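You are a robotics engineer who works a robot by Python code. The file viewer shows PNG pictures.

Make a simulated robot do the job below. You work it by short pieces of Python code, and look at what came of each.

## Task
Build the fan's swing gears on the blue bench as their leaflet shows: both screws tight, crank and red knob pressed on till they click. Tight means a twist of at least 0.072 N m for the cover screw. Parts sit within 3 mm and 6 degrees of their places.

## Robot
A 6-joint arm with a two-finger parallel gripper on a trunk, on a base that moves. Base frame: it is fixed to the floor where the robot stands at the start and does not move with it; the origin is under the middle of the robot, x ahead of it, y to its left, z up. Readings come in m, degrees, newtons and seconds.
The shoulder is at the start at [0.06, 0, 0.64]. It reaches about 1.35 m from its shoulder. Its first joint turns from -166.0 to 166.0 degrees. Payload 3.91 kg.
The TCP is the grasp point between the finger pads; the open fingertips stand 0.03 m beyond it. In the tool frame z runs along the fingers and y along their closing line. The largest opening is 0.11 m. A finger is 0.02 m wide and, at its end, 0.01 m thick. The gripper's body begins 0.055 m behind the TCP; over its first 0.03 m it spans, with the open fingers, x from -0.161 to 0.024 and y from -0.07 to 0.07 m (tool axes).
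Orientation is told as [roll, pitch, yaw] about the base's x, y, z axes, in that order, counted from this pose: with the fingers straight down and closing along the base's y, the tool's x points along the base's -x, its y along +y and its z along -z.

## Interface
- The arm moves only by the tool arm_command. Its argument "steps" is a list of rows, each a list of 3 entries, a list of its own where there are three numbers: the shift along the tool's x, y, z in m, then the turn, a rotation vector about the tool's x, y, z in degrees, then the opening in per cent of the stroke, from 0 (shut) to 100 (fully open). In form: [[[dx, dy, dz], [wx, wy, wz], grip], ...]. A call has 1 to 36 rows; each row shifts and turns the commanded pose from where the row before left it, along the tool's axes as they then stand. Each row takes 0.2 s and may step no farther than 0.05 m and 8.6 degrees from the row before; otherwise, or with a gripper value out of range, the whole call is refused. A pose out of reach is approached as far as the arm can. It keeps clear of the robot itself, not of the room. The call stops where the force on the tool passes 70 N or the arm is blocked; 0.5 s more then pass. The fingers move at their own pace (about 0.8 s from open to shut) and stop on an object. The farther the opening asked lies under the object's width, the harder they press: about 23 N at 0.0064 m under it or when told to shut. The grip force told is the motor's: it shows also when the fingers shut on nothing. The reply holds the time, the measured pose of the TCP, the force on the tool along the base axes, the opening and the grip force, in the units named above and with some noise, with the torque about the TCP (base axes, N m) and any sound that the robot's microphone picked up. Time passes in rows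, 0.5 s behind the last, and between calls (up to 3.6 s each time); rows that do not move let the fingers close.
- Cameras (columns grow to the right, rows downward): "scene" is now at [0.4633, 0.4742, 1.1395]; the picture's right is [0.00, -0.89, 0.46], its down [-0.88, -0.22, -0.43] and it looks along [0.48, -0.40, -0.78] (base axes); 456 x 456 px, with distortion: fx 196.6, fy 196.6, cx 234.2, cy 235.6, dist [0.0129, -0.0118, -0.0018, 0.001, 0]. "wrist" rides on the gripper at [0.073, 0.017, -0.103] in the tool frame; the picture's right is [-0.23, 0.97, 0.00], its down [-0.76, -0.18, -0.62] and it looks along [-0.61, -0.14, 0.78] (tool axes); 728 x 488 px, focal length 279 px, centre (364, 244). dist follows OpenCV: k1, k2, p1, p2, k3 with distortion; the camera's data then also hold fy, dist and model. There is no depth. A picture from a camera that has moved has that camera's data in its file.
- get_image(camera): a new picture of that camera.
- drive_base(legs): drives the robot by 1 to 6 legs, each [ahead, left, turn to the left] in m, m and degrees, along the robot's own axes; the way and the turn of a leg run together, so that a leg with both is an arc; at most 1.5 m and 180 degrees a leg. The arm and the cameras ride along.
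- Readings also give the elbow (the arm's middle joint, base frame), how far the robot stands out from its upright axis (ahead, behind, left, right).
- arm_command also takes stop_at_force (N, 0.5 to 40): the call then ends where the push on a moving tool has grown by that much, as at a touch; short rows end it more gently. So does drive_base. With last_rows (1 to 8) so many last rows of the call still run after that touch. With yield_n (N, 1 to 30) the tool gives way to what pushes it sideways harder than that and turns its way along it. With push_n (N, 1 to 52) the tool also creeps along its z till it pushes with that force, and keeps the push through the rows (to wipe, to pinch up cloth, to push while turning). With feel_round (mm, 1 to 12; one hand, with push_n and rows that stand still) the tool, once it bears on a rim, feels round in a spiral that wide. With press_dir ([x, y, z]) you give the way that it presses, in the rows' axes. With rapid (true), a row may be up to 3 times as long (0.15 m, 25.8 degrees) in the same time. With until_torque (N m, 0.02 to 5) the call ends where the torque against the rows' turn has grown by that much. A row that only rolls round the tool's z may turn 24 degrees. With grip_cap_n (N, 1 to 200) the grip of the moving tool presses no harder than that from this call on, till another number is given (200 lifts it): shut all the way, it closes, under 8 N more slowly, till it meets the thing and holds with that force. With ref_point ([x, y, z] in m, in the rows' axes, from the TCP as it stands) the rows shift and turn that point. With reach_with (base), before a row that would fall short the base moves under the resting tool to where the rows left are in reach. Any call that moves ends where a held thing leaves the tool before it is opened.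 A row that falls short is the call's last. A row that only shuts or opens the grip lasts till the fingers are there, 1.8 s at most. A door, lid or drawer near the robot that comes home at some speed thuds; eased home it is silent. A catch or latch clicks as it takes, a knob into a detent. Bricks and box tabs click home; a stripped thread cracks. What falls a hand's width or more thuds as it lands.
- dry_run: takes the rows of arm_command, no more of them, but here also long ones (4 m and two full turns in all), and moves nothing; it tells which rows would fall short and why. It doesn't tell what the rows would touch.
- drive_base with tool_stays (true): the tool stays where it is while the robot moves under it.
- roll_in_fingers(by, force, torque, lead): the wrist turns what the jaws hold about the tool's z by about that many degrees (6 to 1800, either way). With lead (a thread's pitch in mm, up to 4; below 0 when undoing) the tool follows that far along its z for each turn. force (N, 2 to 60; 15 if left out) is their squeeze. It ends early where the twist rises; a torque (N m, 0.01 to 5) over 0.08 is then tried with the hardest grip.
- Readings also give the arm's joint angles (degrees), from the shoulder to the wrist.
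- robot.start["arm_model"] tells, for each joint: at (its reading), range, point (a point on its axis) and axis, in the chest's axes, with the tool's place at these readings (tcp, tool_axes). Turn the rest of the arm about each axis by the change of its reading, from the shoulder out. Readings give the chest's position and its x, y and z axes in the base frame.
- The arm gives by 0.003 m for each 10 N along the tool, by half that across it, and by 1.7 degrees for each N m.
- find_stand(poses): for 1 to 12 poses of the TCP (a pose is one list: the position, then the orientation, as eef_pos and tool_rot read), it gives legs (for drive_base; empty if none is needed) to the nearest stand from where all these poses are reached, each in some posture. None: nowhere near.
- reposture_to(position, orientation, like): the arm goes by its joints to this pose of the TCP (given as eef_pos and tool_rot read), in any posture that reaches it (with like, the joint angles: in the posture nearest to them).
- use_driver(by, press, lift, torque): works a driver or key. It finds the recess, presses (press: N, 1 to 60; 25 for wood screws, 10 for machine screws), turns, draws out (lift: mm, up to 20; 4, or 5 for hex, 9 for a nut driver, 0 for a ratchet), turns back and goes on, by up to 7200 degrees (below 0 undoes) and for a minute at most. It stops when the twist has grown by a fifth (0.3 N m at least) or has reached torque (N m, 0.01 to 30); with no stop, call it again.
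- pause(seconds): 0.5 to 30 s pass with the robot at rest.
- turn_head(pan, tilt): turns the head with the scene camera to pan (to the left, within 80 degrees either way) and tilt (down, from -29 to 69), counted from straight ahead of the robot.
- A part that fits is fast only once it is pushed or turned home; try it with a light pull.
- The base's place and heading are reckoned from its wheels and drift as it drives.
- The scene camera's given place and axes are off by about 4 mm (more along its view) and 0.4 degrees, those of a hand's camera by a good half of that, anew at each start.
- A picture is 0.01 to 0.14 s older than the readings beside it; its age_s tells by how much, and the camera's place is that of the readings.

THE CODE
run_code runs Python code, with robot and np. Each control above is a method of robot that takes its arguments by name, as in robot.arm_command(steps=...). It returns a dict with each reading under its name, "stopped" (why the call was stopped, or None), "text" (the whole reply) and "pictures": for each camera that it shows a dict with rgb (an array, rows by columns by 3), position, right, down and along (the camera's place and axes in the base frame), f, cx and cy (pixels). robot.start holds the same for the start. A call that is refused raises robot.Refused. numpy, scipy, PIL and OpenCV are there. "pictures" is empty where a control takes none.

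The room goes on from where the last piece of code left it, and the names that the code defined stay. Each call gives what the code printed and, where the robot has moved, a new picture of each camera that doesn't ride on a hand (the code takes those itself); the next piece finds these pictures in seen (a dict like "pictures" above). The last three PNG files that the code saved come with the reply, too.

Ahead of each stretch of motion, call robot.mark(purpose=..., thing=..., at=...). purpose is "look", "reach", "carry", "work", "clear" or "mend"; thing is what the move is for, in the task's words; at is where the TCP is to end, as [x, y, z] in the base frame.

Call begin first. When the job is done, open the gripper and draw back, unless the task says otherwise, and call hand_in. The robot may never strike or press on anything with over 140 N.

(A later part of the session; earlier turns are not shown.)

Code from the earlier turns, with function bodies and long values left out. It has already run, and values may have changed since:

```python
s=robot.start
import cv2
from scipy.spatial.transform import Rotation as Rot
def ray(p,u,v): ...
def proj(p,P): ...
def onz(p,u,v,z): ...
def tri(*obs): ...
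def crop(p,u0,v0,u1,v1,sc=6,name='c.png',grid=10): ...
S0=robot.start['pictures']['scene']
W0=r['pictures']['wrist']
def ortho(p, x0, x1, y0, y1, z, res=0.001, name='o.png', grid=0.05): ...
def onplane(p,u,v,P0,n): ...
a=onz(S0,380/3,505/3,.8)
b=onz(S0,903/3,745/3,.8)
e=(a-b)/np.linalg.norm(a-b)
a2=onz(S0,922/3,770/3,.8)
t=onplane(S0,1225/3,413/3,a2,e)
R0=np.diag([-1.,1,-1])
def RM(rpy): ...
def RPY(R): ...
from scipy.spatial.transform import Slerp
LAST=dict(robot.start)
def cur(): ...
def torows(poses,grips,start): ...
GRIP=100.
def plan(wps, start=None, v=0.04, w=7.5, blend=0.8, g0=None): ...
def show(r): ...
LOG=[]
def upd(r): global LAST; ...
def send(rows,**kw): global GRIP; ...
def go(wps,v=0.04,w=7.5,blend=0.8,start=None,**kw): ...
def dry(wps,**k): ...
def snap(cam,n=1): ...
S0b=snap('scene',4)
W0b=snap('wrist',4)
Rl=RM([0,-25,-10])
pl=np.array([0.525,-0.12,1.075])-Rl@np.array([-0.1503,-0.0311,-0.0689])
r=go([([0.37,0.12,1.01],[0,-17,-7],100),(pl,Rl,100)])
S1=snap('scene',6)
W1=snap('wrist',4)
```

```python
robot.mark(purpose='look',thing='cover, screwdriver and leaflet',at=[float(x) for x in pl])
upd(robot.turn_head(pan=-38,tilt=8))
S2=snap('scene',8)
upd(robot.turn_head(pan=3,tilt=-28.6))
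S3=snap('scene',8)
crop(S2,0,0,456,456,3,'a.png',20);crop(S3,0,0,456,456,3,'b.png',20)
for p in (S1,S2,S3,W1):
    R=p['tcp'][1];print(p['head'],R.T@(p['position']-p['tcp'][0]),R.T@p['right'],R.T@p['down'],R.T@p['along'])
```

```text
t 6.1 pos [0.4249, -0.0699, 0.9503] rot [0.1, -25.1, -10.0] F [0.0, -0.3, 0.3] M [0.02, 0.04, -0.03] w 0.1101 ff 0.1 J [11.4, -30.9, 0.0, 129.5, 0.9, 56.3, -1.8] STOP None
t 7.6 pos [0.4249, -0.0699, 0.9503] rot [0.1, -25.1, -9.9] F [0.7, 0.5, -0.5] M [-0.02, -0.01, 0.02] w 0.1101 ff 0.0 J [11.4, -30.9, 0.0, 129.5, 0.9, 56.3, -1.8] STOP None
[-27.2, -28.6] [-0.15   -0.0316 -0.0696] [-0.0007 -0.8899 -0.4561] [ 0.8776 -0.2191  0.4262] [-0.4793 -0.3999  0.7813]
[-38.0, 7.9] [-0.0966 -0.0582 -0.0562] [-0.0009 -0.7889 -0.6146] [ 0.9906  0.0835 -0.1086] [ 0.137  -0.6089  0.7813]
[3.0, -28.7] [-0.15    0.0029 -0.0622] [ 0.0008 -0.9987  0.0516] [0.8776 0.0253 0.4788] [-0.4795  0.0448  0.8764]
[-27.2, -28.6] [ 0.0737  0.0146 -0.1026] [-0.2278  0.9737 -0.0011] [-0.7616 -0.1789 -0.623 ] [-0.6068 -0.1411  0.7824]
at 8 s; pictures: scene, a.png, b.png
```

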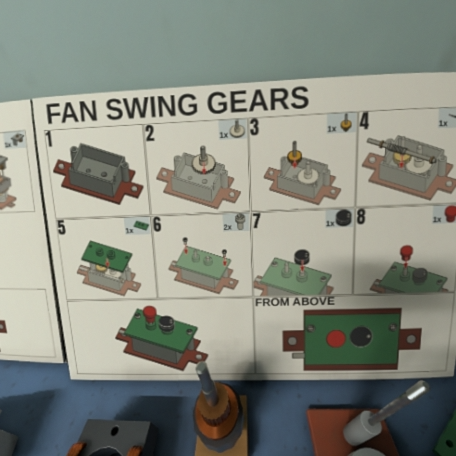

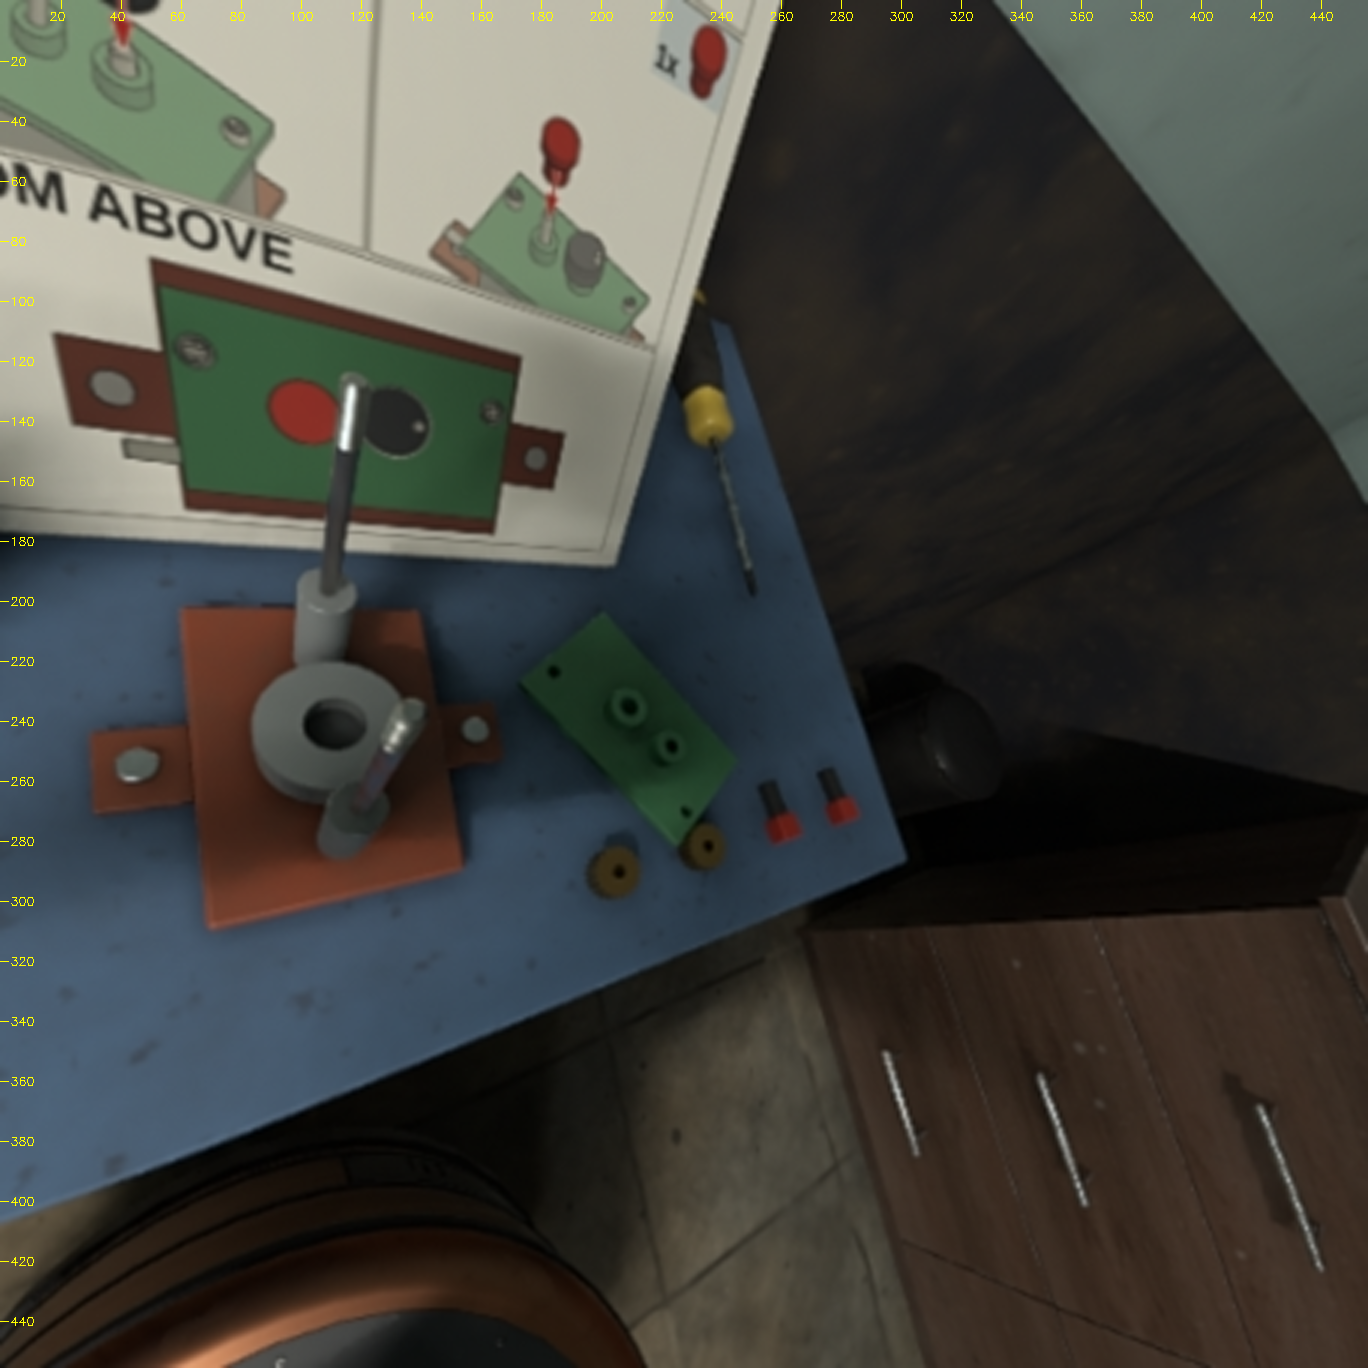

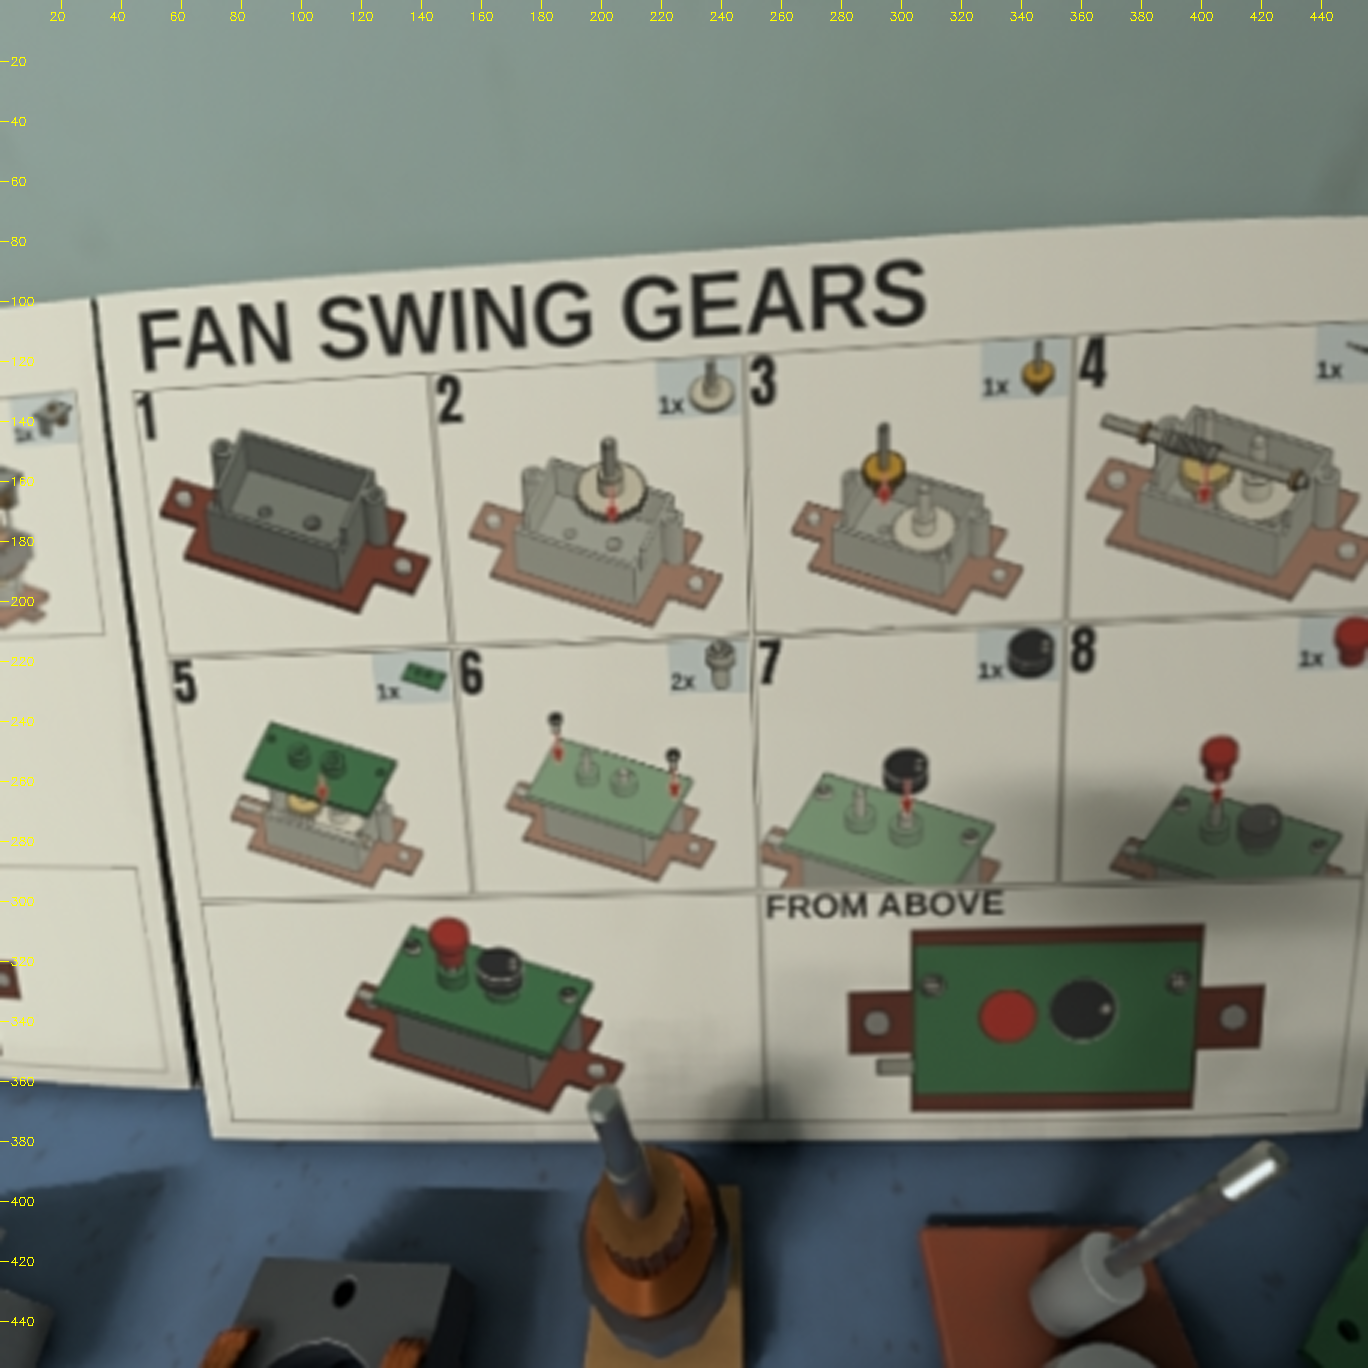

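```python
def sharp(im,s=1.0,a=1.0):
    f=im.astype('f4');return np.clip(f+a*(f-cv2.GaussianBlur(f,(0,0),s)),0,255).astype('u1')
im=sharp(S3['rgb'])
crop(im,45,110,255,215,7,'a.png',0);crop(im,250,105,456,215,7,'b.png',0);crop(im,100,295,440,378,4.5,'c.png',20)
```

```text
at 8 s; pictures: a.png, b.png, c.png
```

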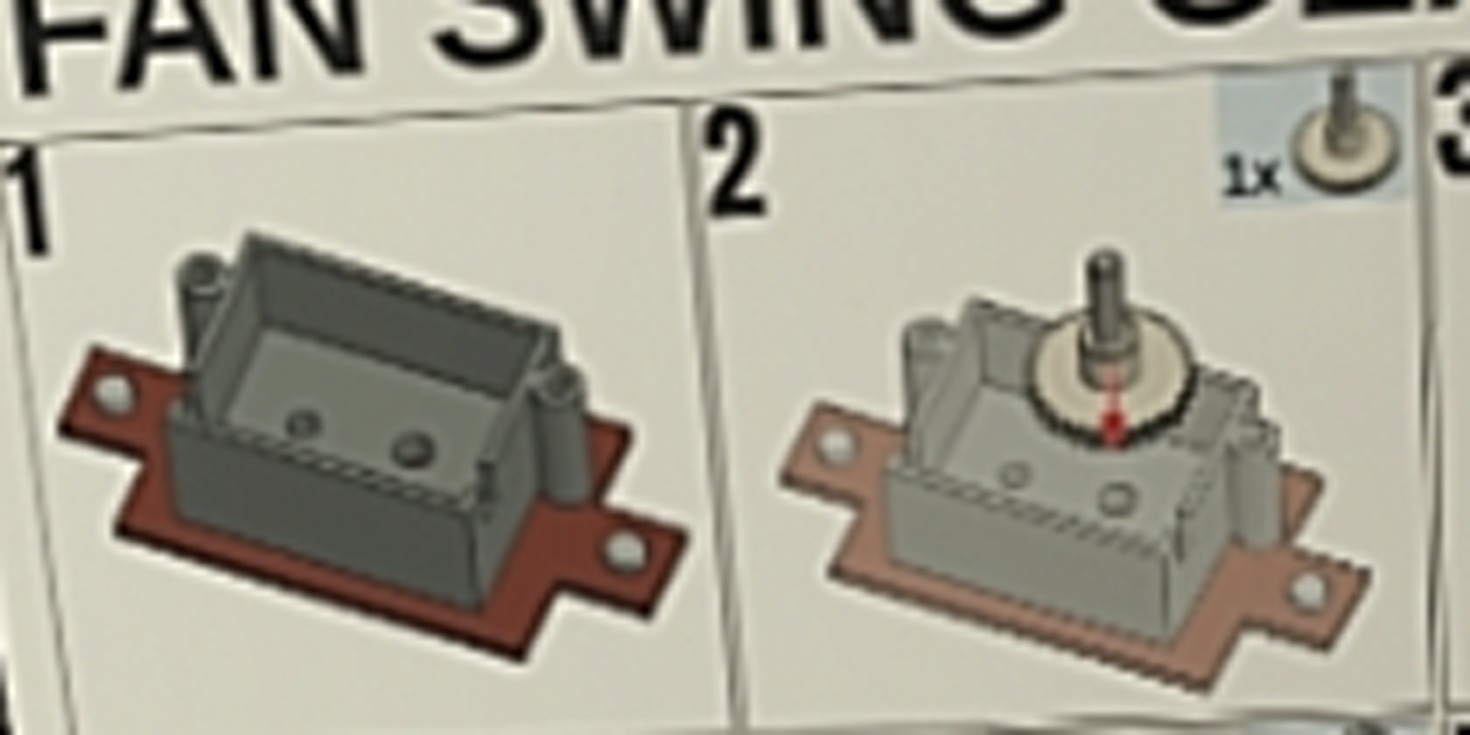

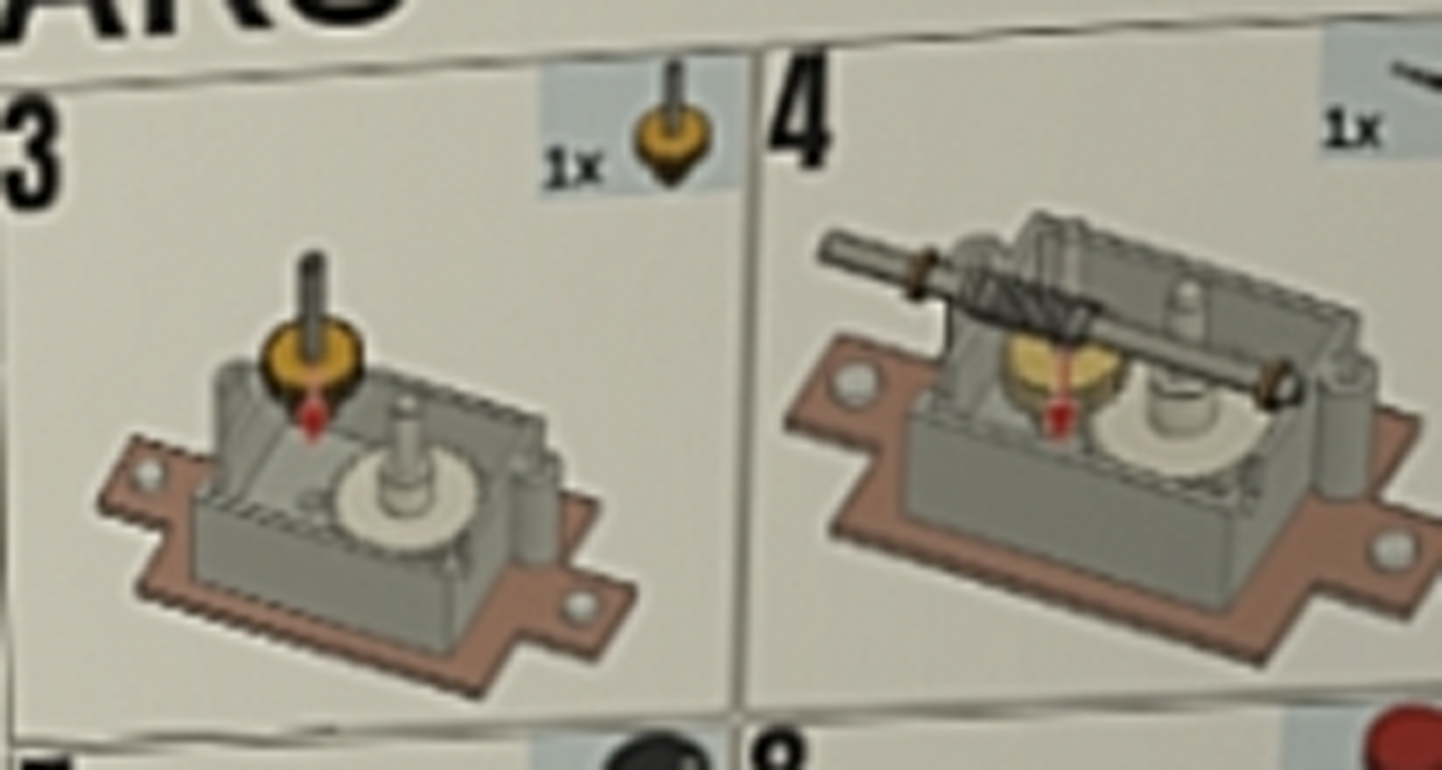

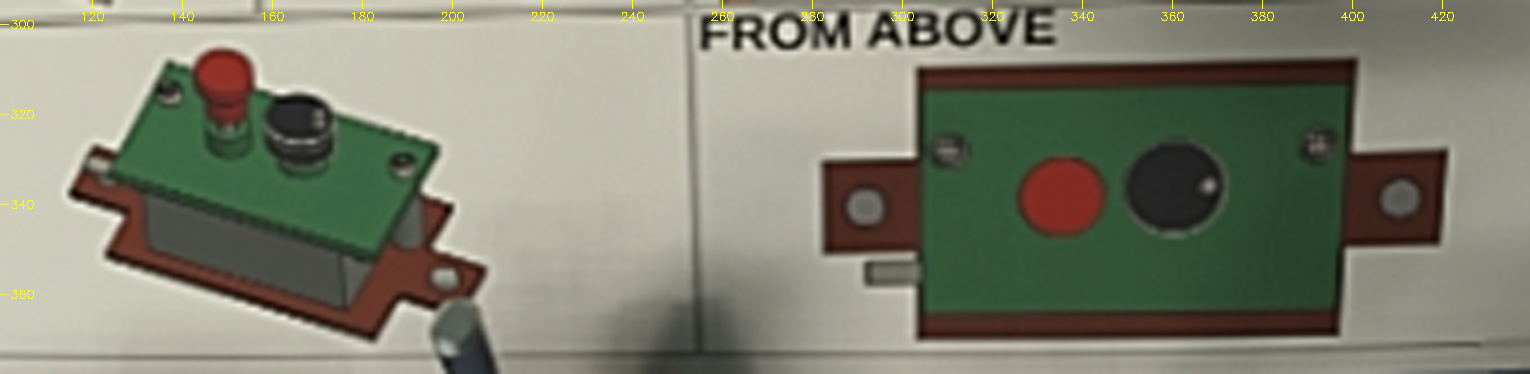

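```python
for l in LOG: print(l['stands out'],l['head pan, tilt'],l['chest position'],l['chest axes'],l['robot x, y, heading'],l['elbow'])
W3=snap('wrist',4)
for p in (W0b,W1,W3):
    R=p['tcp'][1];print(p['head'],R.T@(p['position']-p['tcp'][0]),R.T@p['right'],R.T@p['down'],R.T@p['along'])
crop(W3,0,0,728,488,2,'b.png',20)
ortho(S2,0.38,0.82,-0.55,-0.1,0.80,0.0004,'a.png')
ortho(W3,0.38,0.82,-0.55,-0.1,0.80,0.0004,'c.png')
```

```text
[0.543, 0.305, 0.305, 0.305] [-27.2, -28.6] [0.0603, -0.0006, 0.6405] [[1.0, -0.0001, -0.0005], [0.0001, 1.0, -0.0001], [0.0005, 0.0001, 1.0]] [-0.0004, 0.0016, -0.1] [-0.1987, 0.0532, 1.1721]
[0.505, 0.305, 0.305, 0.305] [-38.0, 7.9] [0.0603, -0.0006, 0.6405] [[1.0, 0.0, -0.0005], [0.0, 1.0, -0.0001], [0.0005, 0.0001, 1.0]] [-0.0004, 0.0016, -0.1] [-0.1998, 0.0538, 1.1731]
[0.544, 0.305, 0.305, 0.305] [3.0, -28.7] [0.0603, -0.0006, 0.6405] [[1.0, 0.0, -0.0005], [0.0, 1.0, -0.0001], [0.0005, 0.0001, 1.0]] [-0.0004, 0.0016, -0.1] [-0.1998, 0.0538, 1.1731]
[-27.2, -28.6] [ 0.0748  0.0181 -0.1012] [-0.2271  0.9739  0.0033] [-0.7619 -0.1755 -0.6233] [-0.6066 -0.1441  0.7819]
[-27.2, -28.6] [ 0.0737  0.0146 -0.1026] [-0.2278  0.9737 -0.0011] [-0.7616 -0.1789 -0.623 ] [-0.6068 -0.1411  0.7824]
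[3.0, -28.7] [ 0.0737  0.0148 -0.1025] [-0.2292  0.9734 -0.0005] [-0.7613 -0.1795 -0.6231] [-0.6065 -0.1424  0.7822]
at 8 s; pictures: b.png, a.png, c.png
```

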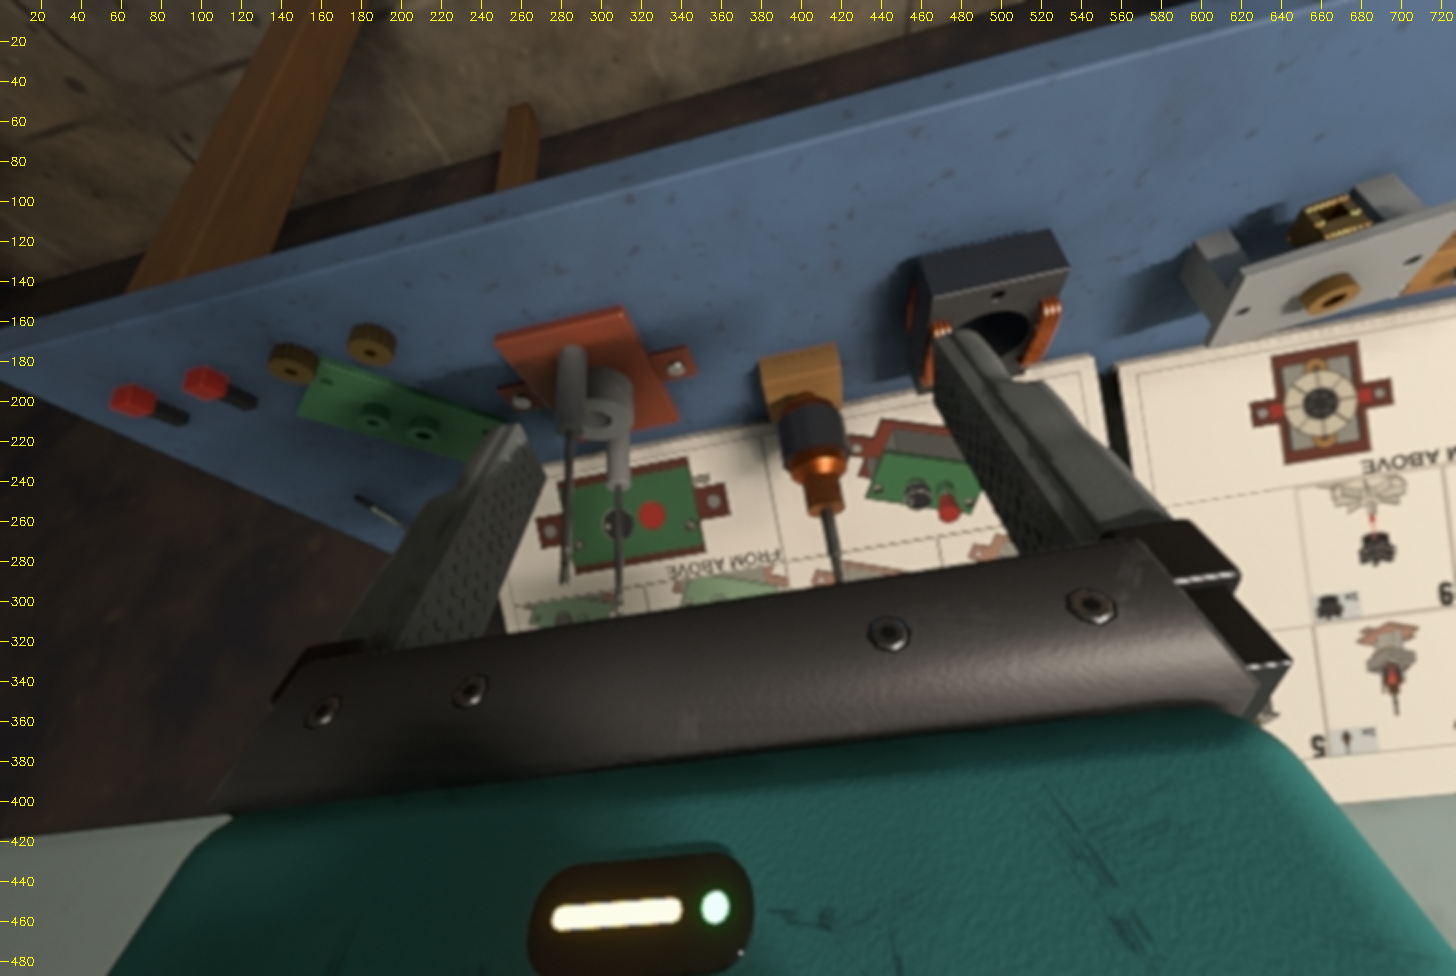

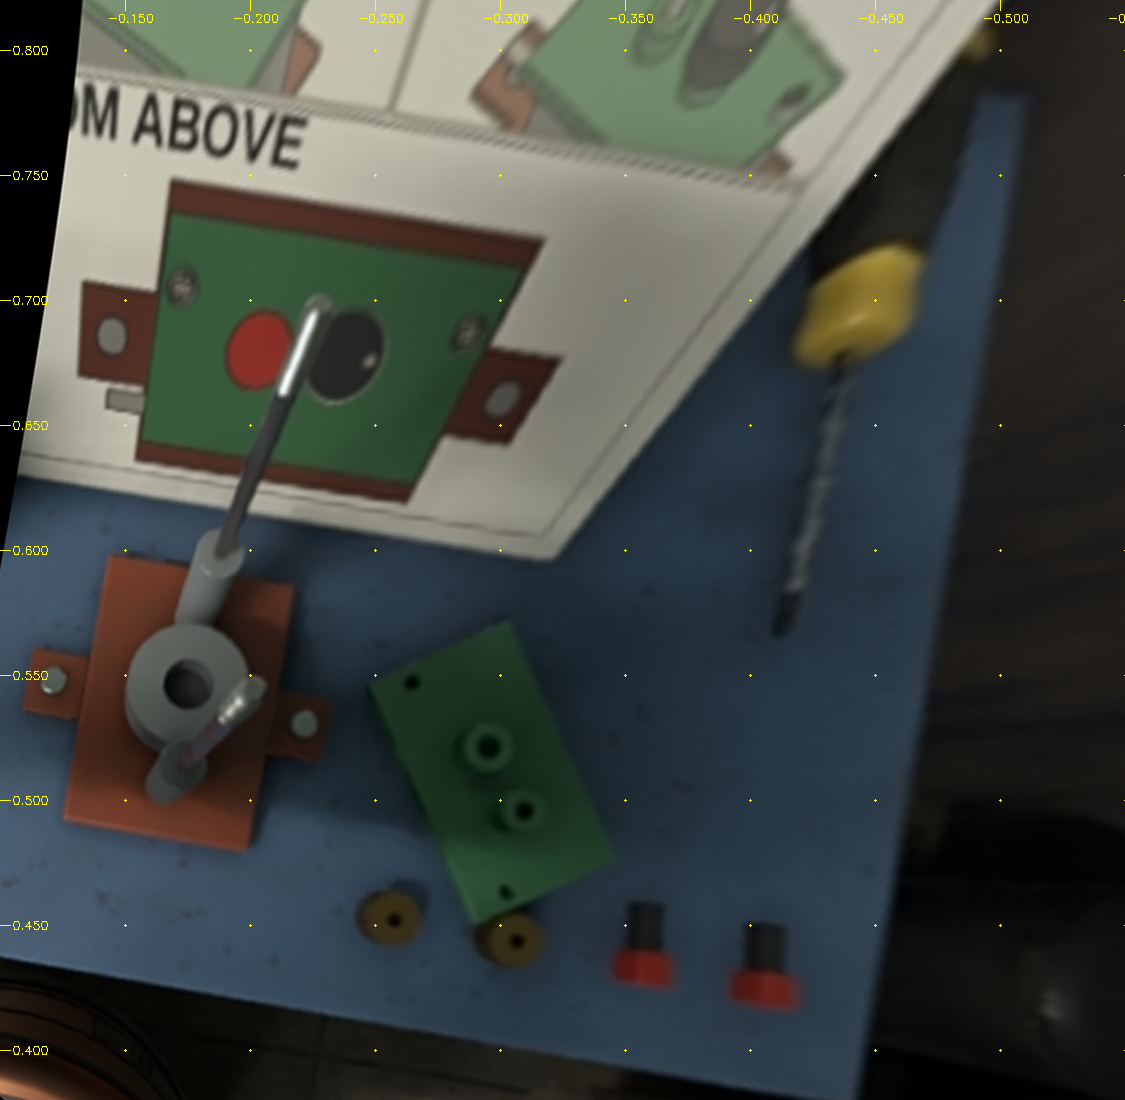

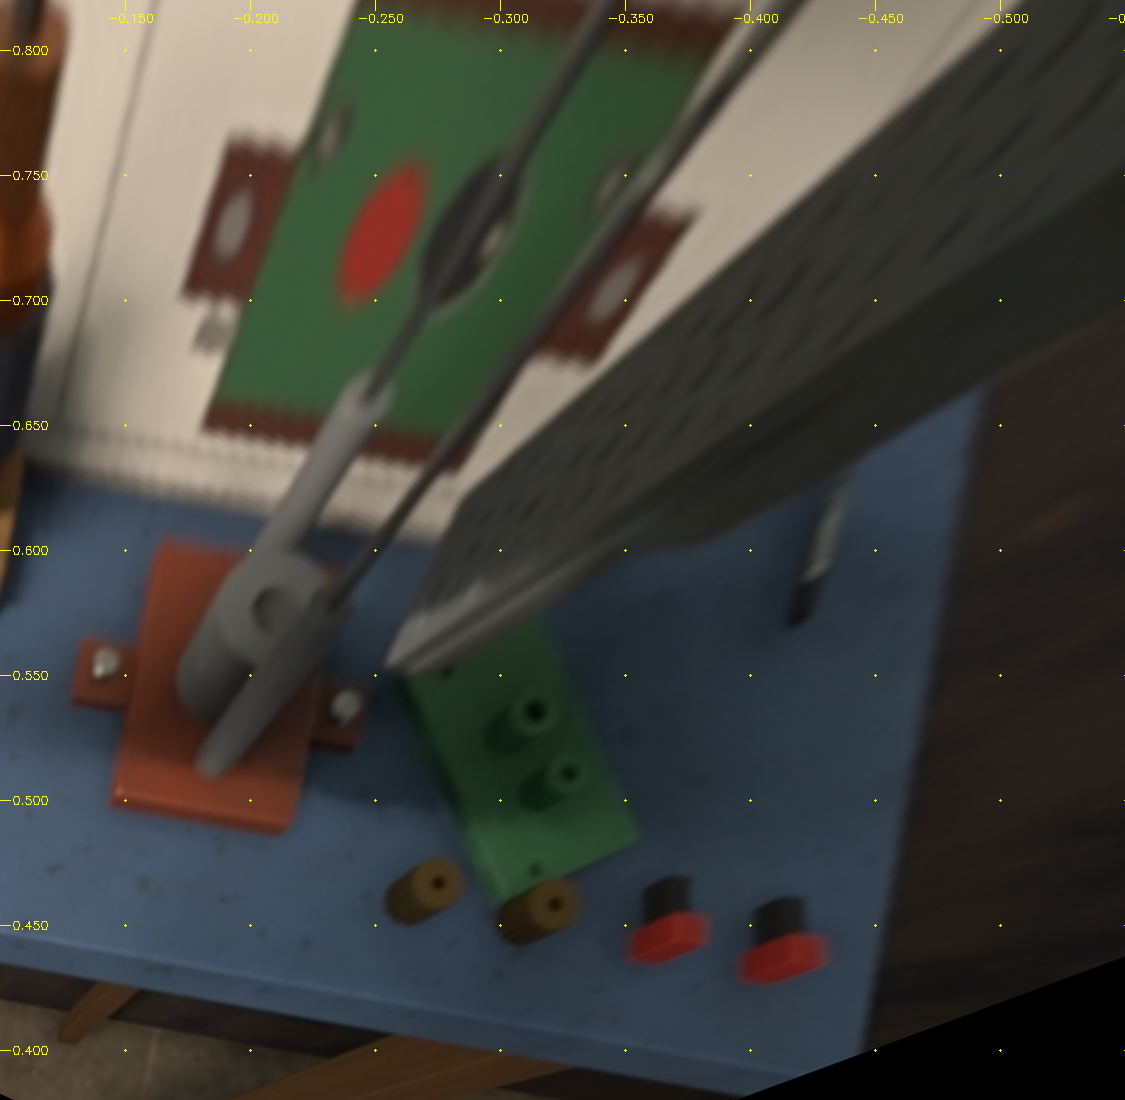

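```python
robot.mark(purpose='reach',thing='white gear',at=[0.72,0.575,0.875])
upd(robot.turn_head(pan=0,tilt=28))
VIEWS={}
def look(name,n=6,save=True):
    S=snap('scene',n);W=snap('wrist',n);VIEWS[name]=(S,W)
    for p in (S,W): p['last']={k:v for k,v in LAST.items() if k not in('pictures','text')}
    if save: crop(S,0,0,456,456,2.5,'a.png',20);crop(W,0,0,728,420,2,'b.png',20)
    return S,W
look('v0')
go([([0.48,0.16,0.96],[0,-10,35],60),([0.645,0.385,0.92],[0,0,80],40)])
S,W=look('v1')
for k in VIEWS:
  for p in VIEWS[k]:
    R=p['tcp'][1];print(p['head'],R.T@(p['position']-p['tcp'][0]),R.T@p['right'],R.T@p['down'],R.T@p['along'])
print(LAST['text'])
```

```text
t 9.3 pos [0.4249, -0.0699, 0.9503] rot [0.1, -25.1, -9.9] F [-0.1, 0.2, -0.2] M [0.01, -0.03, 0.0] w 0.1101 ff 0.1 J [11.4, -30.9, 0.0, 129.5, 0.9, 56.3, -1.8] STOP None
t 13.5 pos [0.6433, 0.3835, 0.9201] rot [0.0, 0.3, 79.9] F [-0.5, -0.3, 0.1] M [-0.04, 0.0, 0.02] w 0.0437 ff 0.1 J [-33.4, 10.3, 0.0, 93.5, -0.2, 76.1, -46.5] STOP None
   > joints allow a turn about the tool's z of: [210.0, -120.0]
[0.0, 28.0] [-0.0635 -0.0005 -0.0379] [ 0.0008 -1.      0.0007] [ 0.8826  0.0004 -0.4702] [0.4702 0.001  0.8826]
[0.0, 28.0] [ 0.0737  0.0148 -0.1026] [-0.2292  0.9734 -0.0005] [-0.7613 -0.1796 -0.623 ] [-0.6065 -0.1424  0.7822]
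[0.0, 28.0] [-0.0636 -0.0003 -0.0379] [ 0.0002 -1.      0.0005] [ 0.8832 -0.0001 -0.469 ] [0.469  0.0005 0.8832]
[0.0, 28.0] [ 0.0748  0.0177 -0.1033] [-0.2289  0.9734  0.0002] [-0.7606 -0.1787 -0.6241] [-0.6075 -0.1431  0.7813]
time_s: 13.5
eef_pos: [0.6433, 0.3835, 0.9201]
tool_rot: [0.0, 0.3, 79.9]
force: [-0.5, -0.3, 0.1]
moment: [-0.04, 0.0, 0.02]
width: 0.0437
finger_force: 0.1
joint angles: [-33.4, 10.3, 0.0, 93.5, -0.2, 76.1, -46.5]
elbow: [0.1831, 0.0809, 1.2162]
joints allow a turn about the tool's z of: [210.0, -120.0]
robot x, y, heading: [-0.0004, 0.0016, -0.1]
stands out: [0.708, 0.305, 0.498, 0.305]
chest position: [0.0626, 0.0016, 0.6386]
chest axes: [[1.0, 0.0, -0.0034], [0.0, 1.0, -0.0016], [0.0034, 0.0016, 1.0]]
head pan, tilt: [0.0, 28.0]
at 14 s; pictures: scene, a.png, b.png
```

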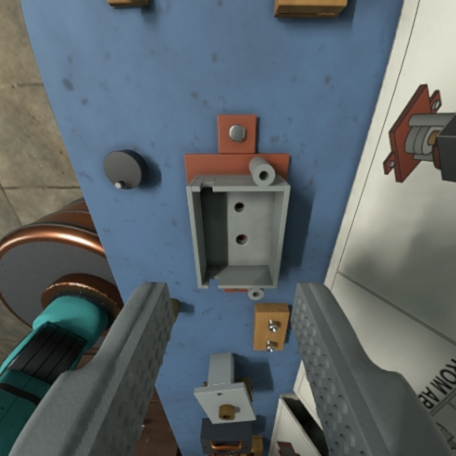

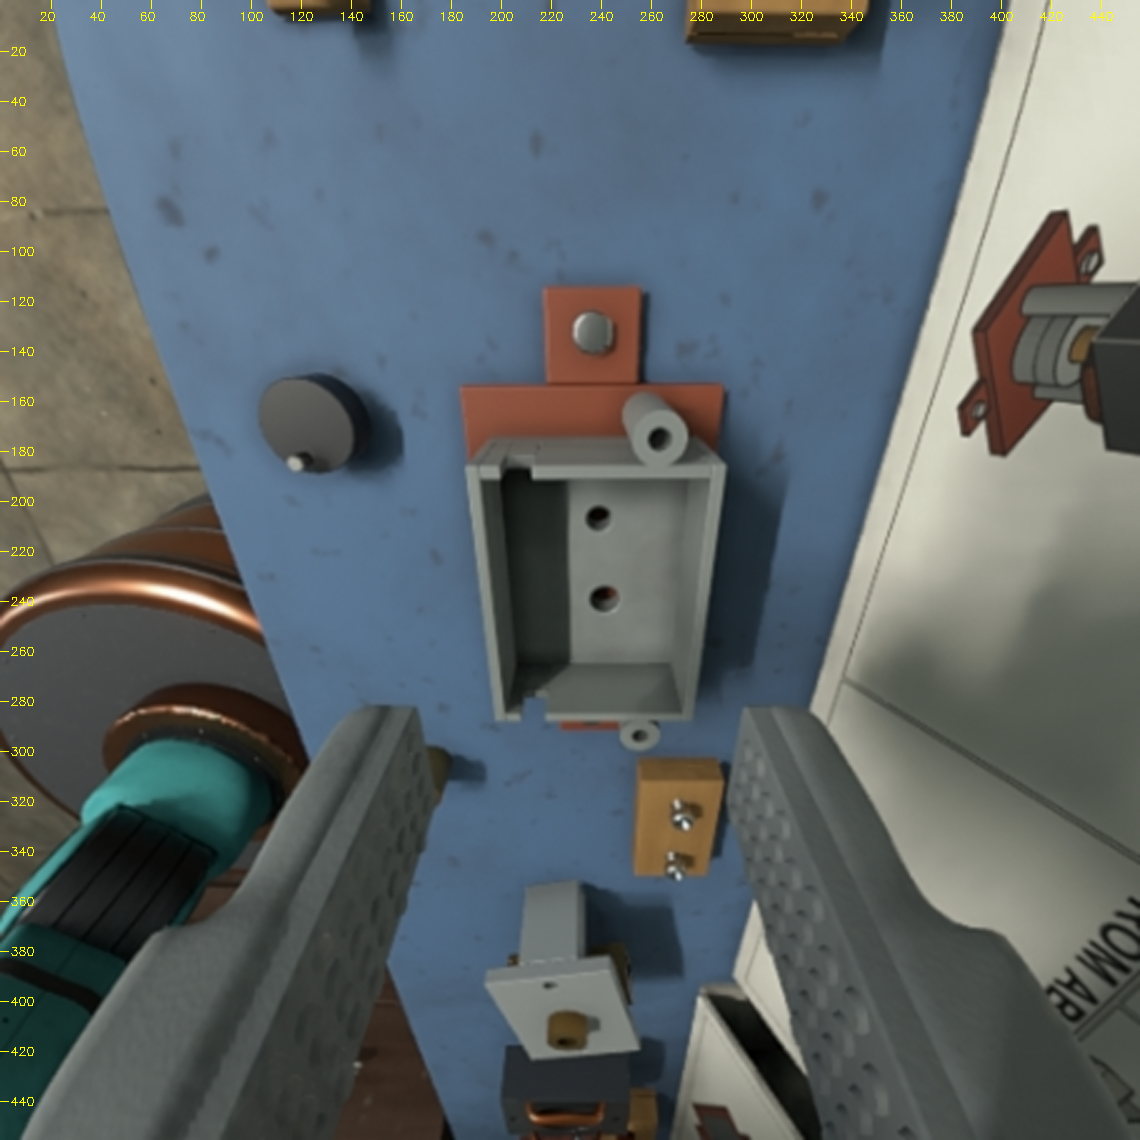

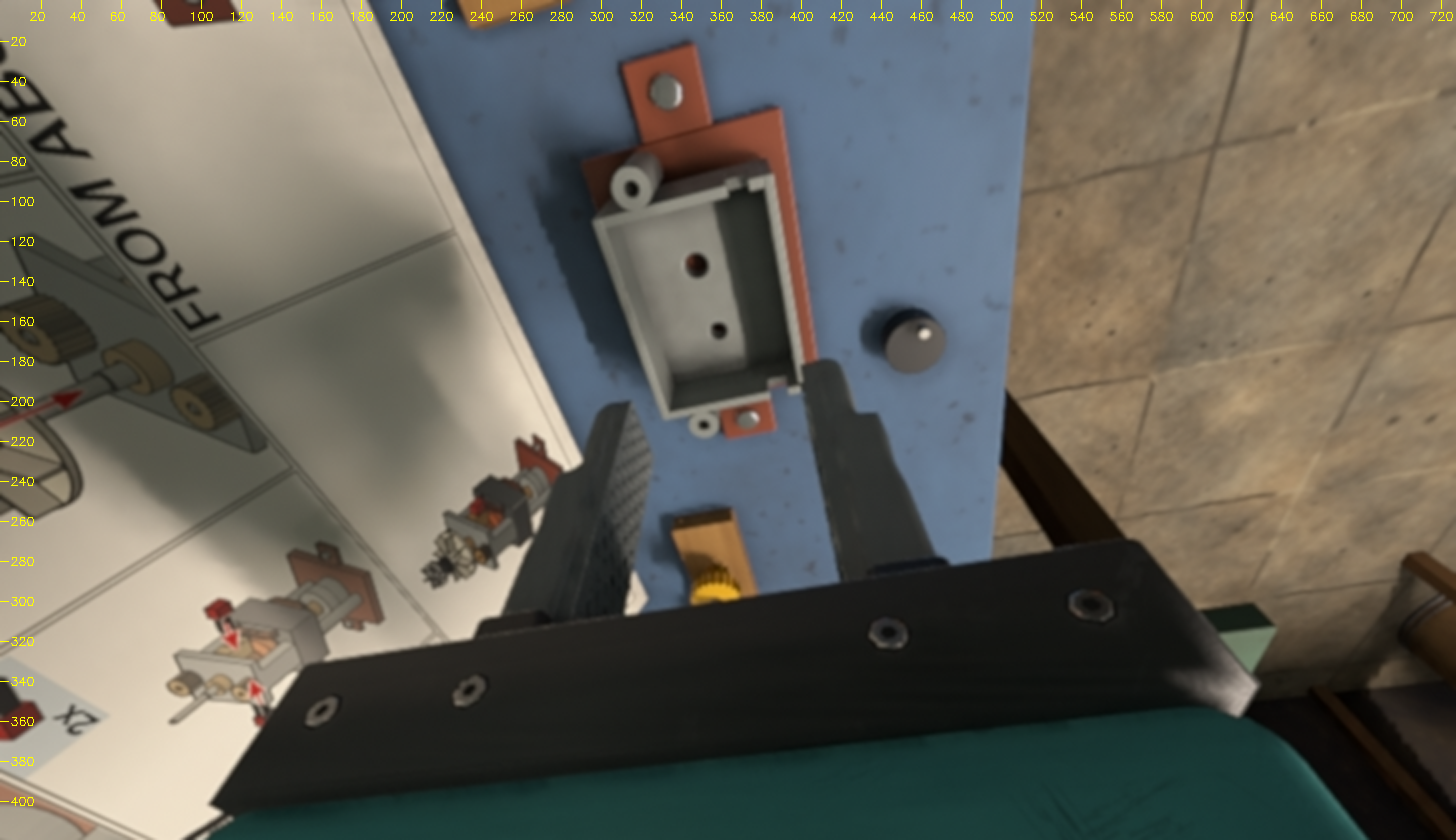

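```python
S,W=VIEWS['v1']
crop(S,175,105,300,215,10,'a.png',10);crop(S,175,215,300,360,9,'b.png',10);crop(W,280,15,415,125,10,'c.png',10)
```

```text
at 14 s; pictures: a.png, b.png, c.png
```

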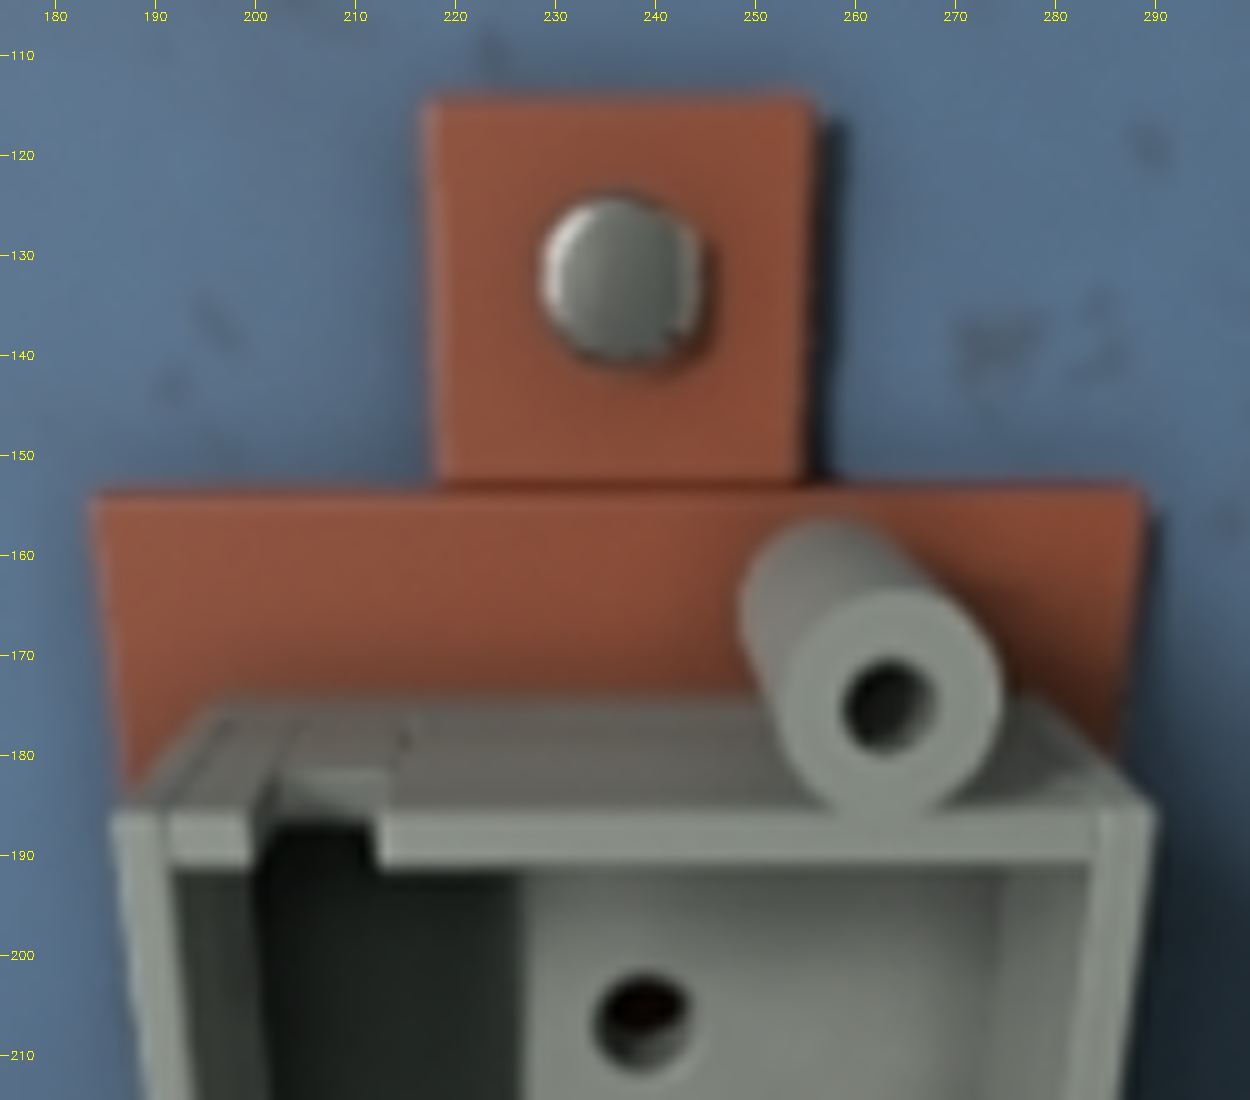

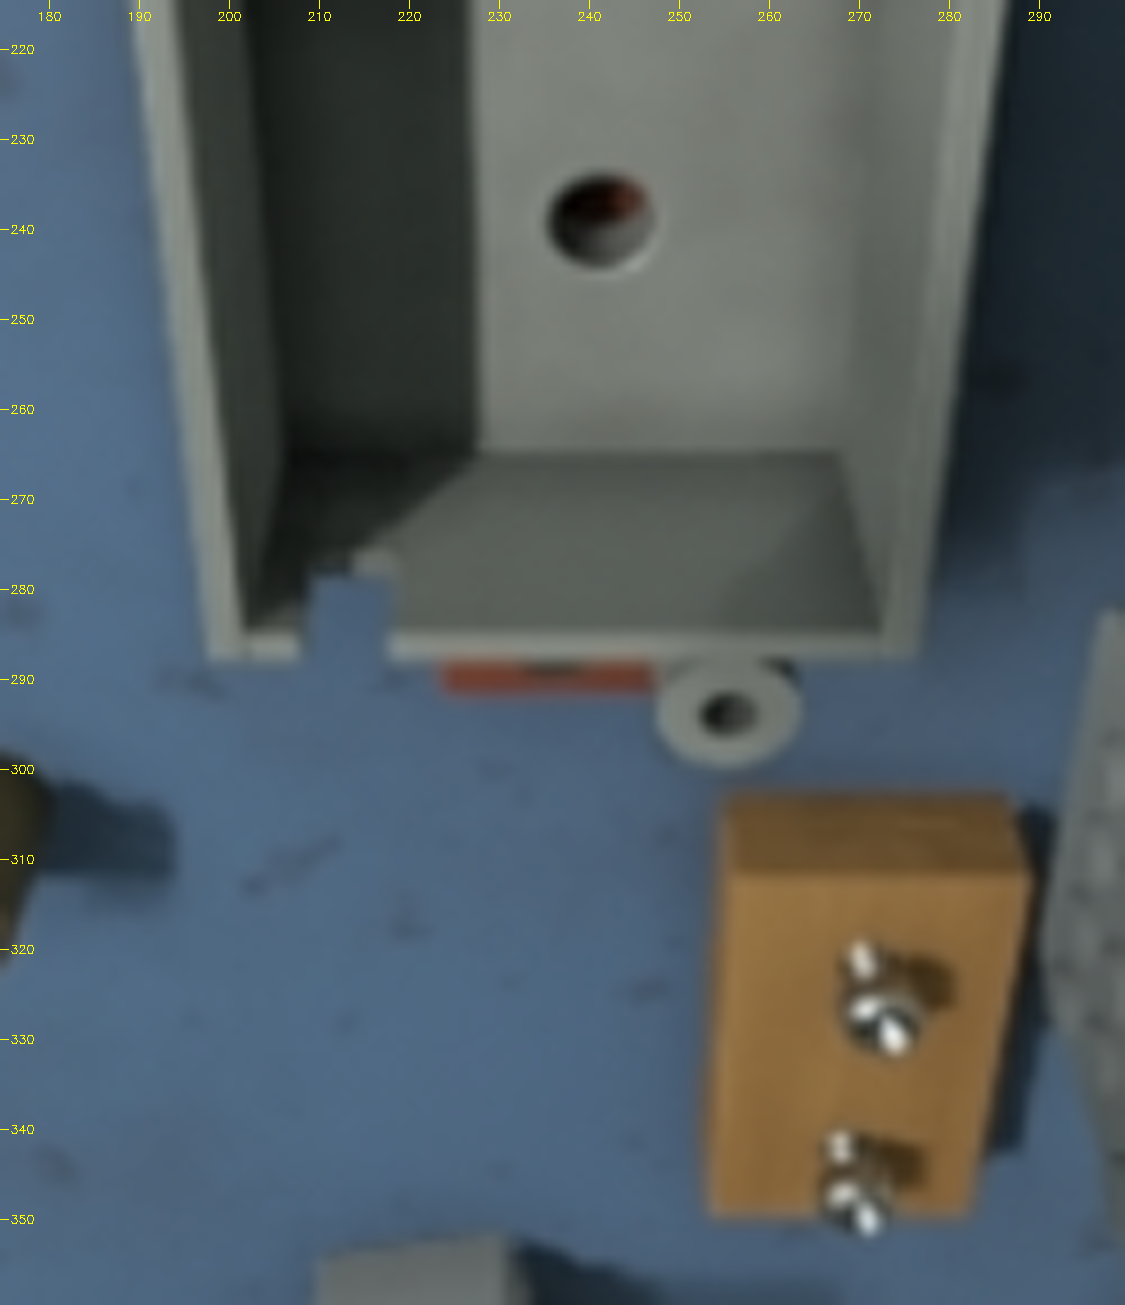

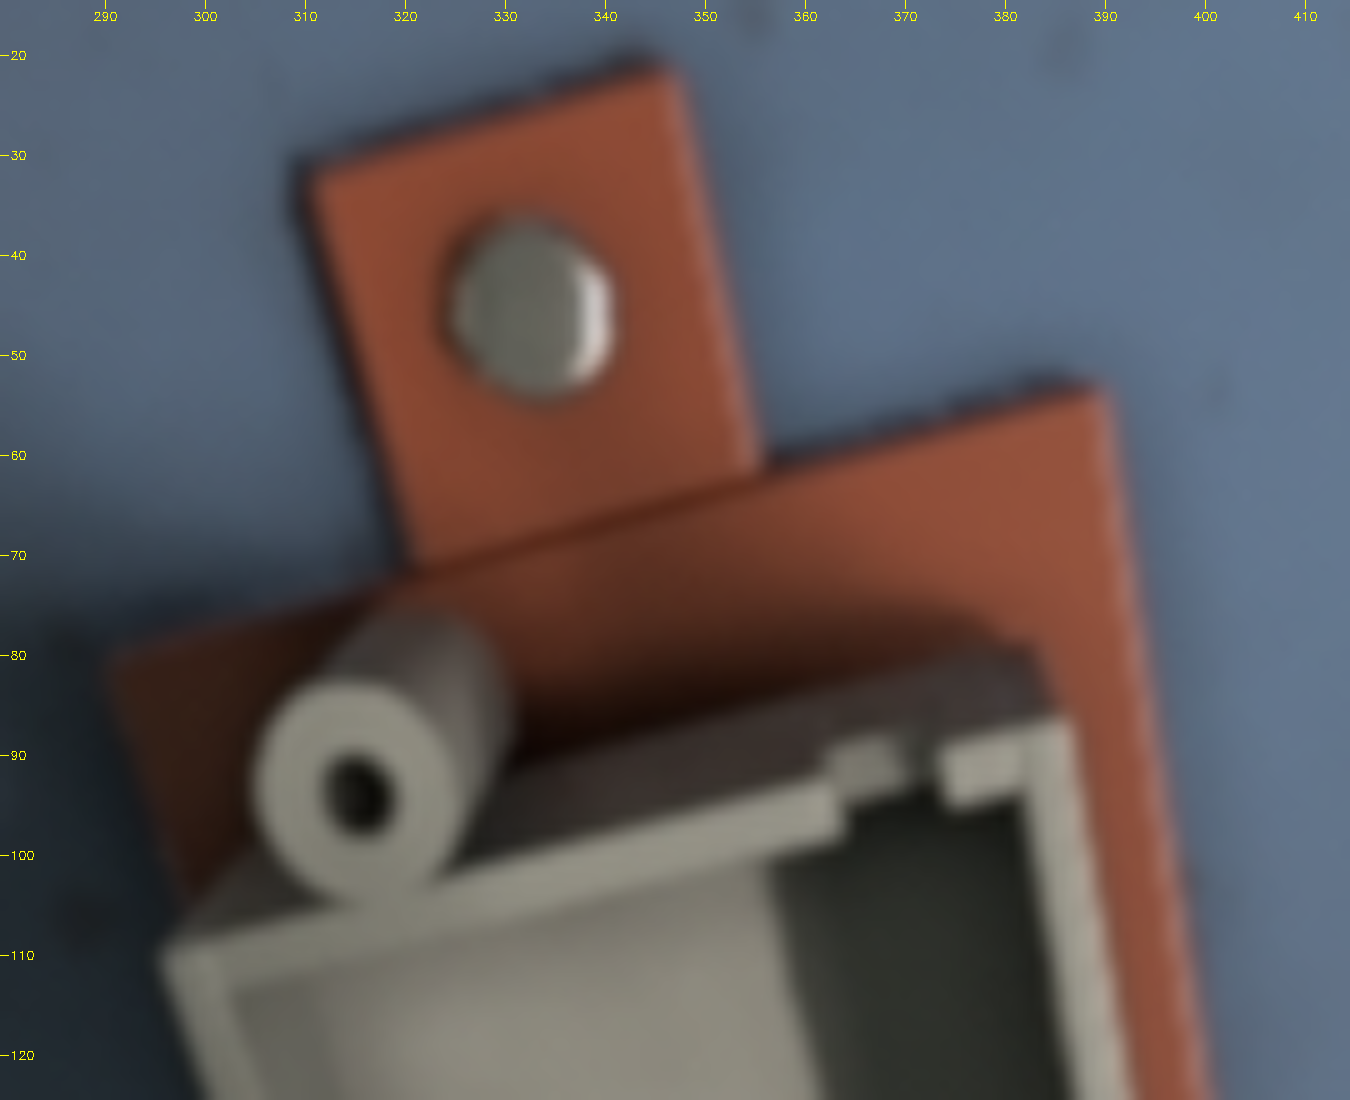

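```python
crop(W,285,115,435,240,9,'a.png',10);crop(S,130,270,340,340,7,'b.png',10);crop(VIEWS['v0'][0],0,0,456,456,3,'c.png',20)
```

```text
at 14 s; pictures: a.png, b.png, c.png
```

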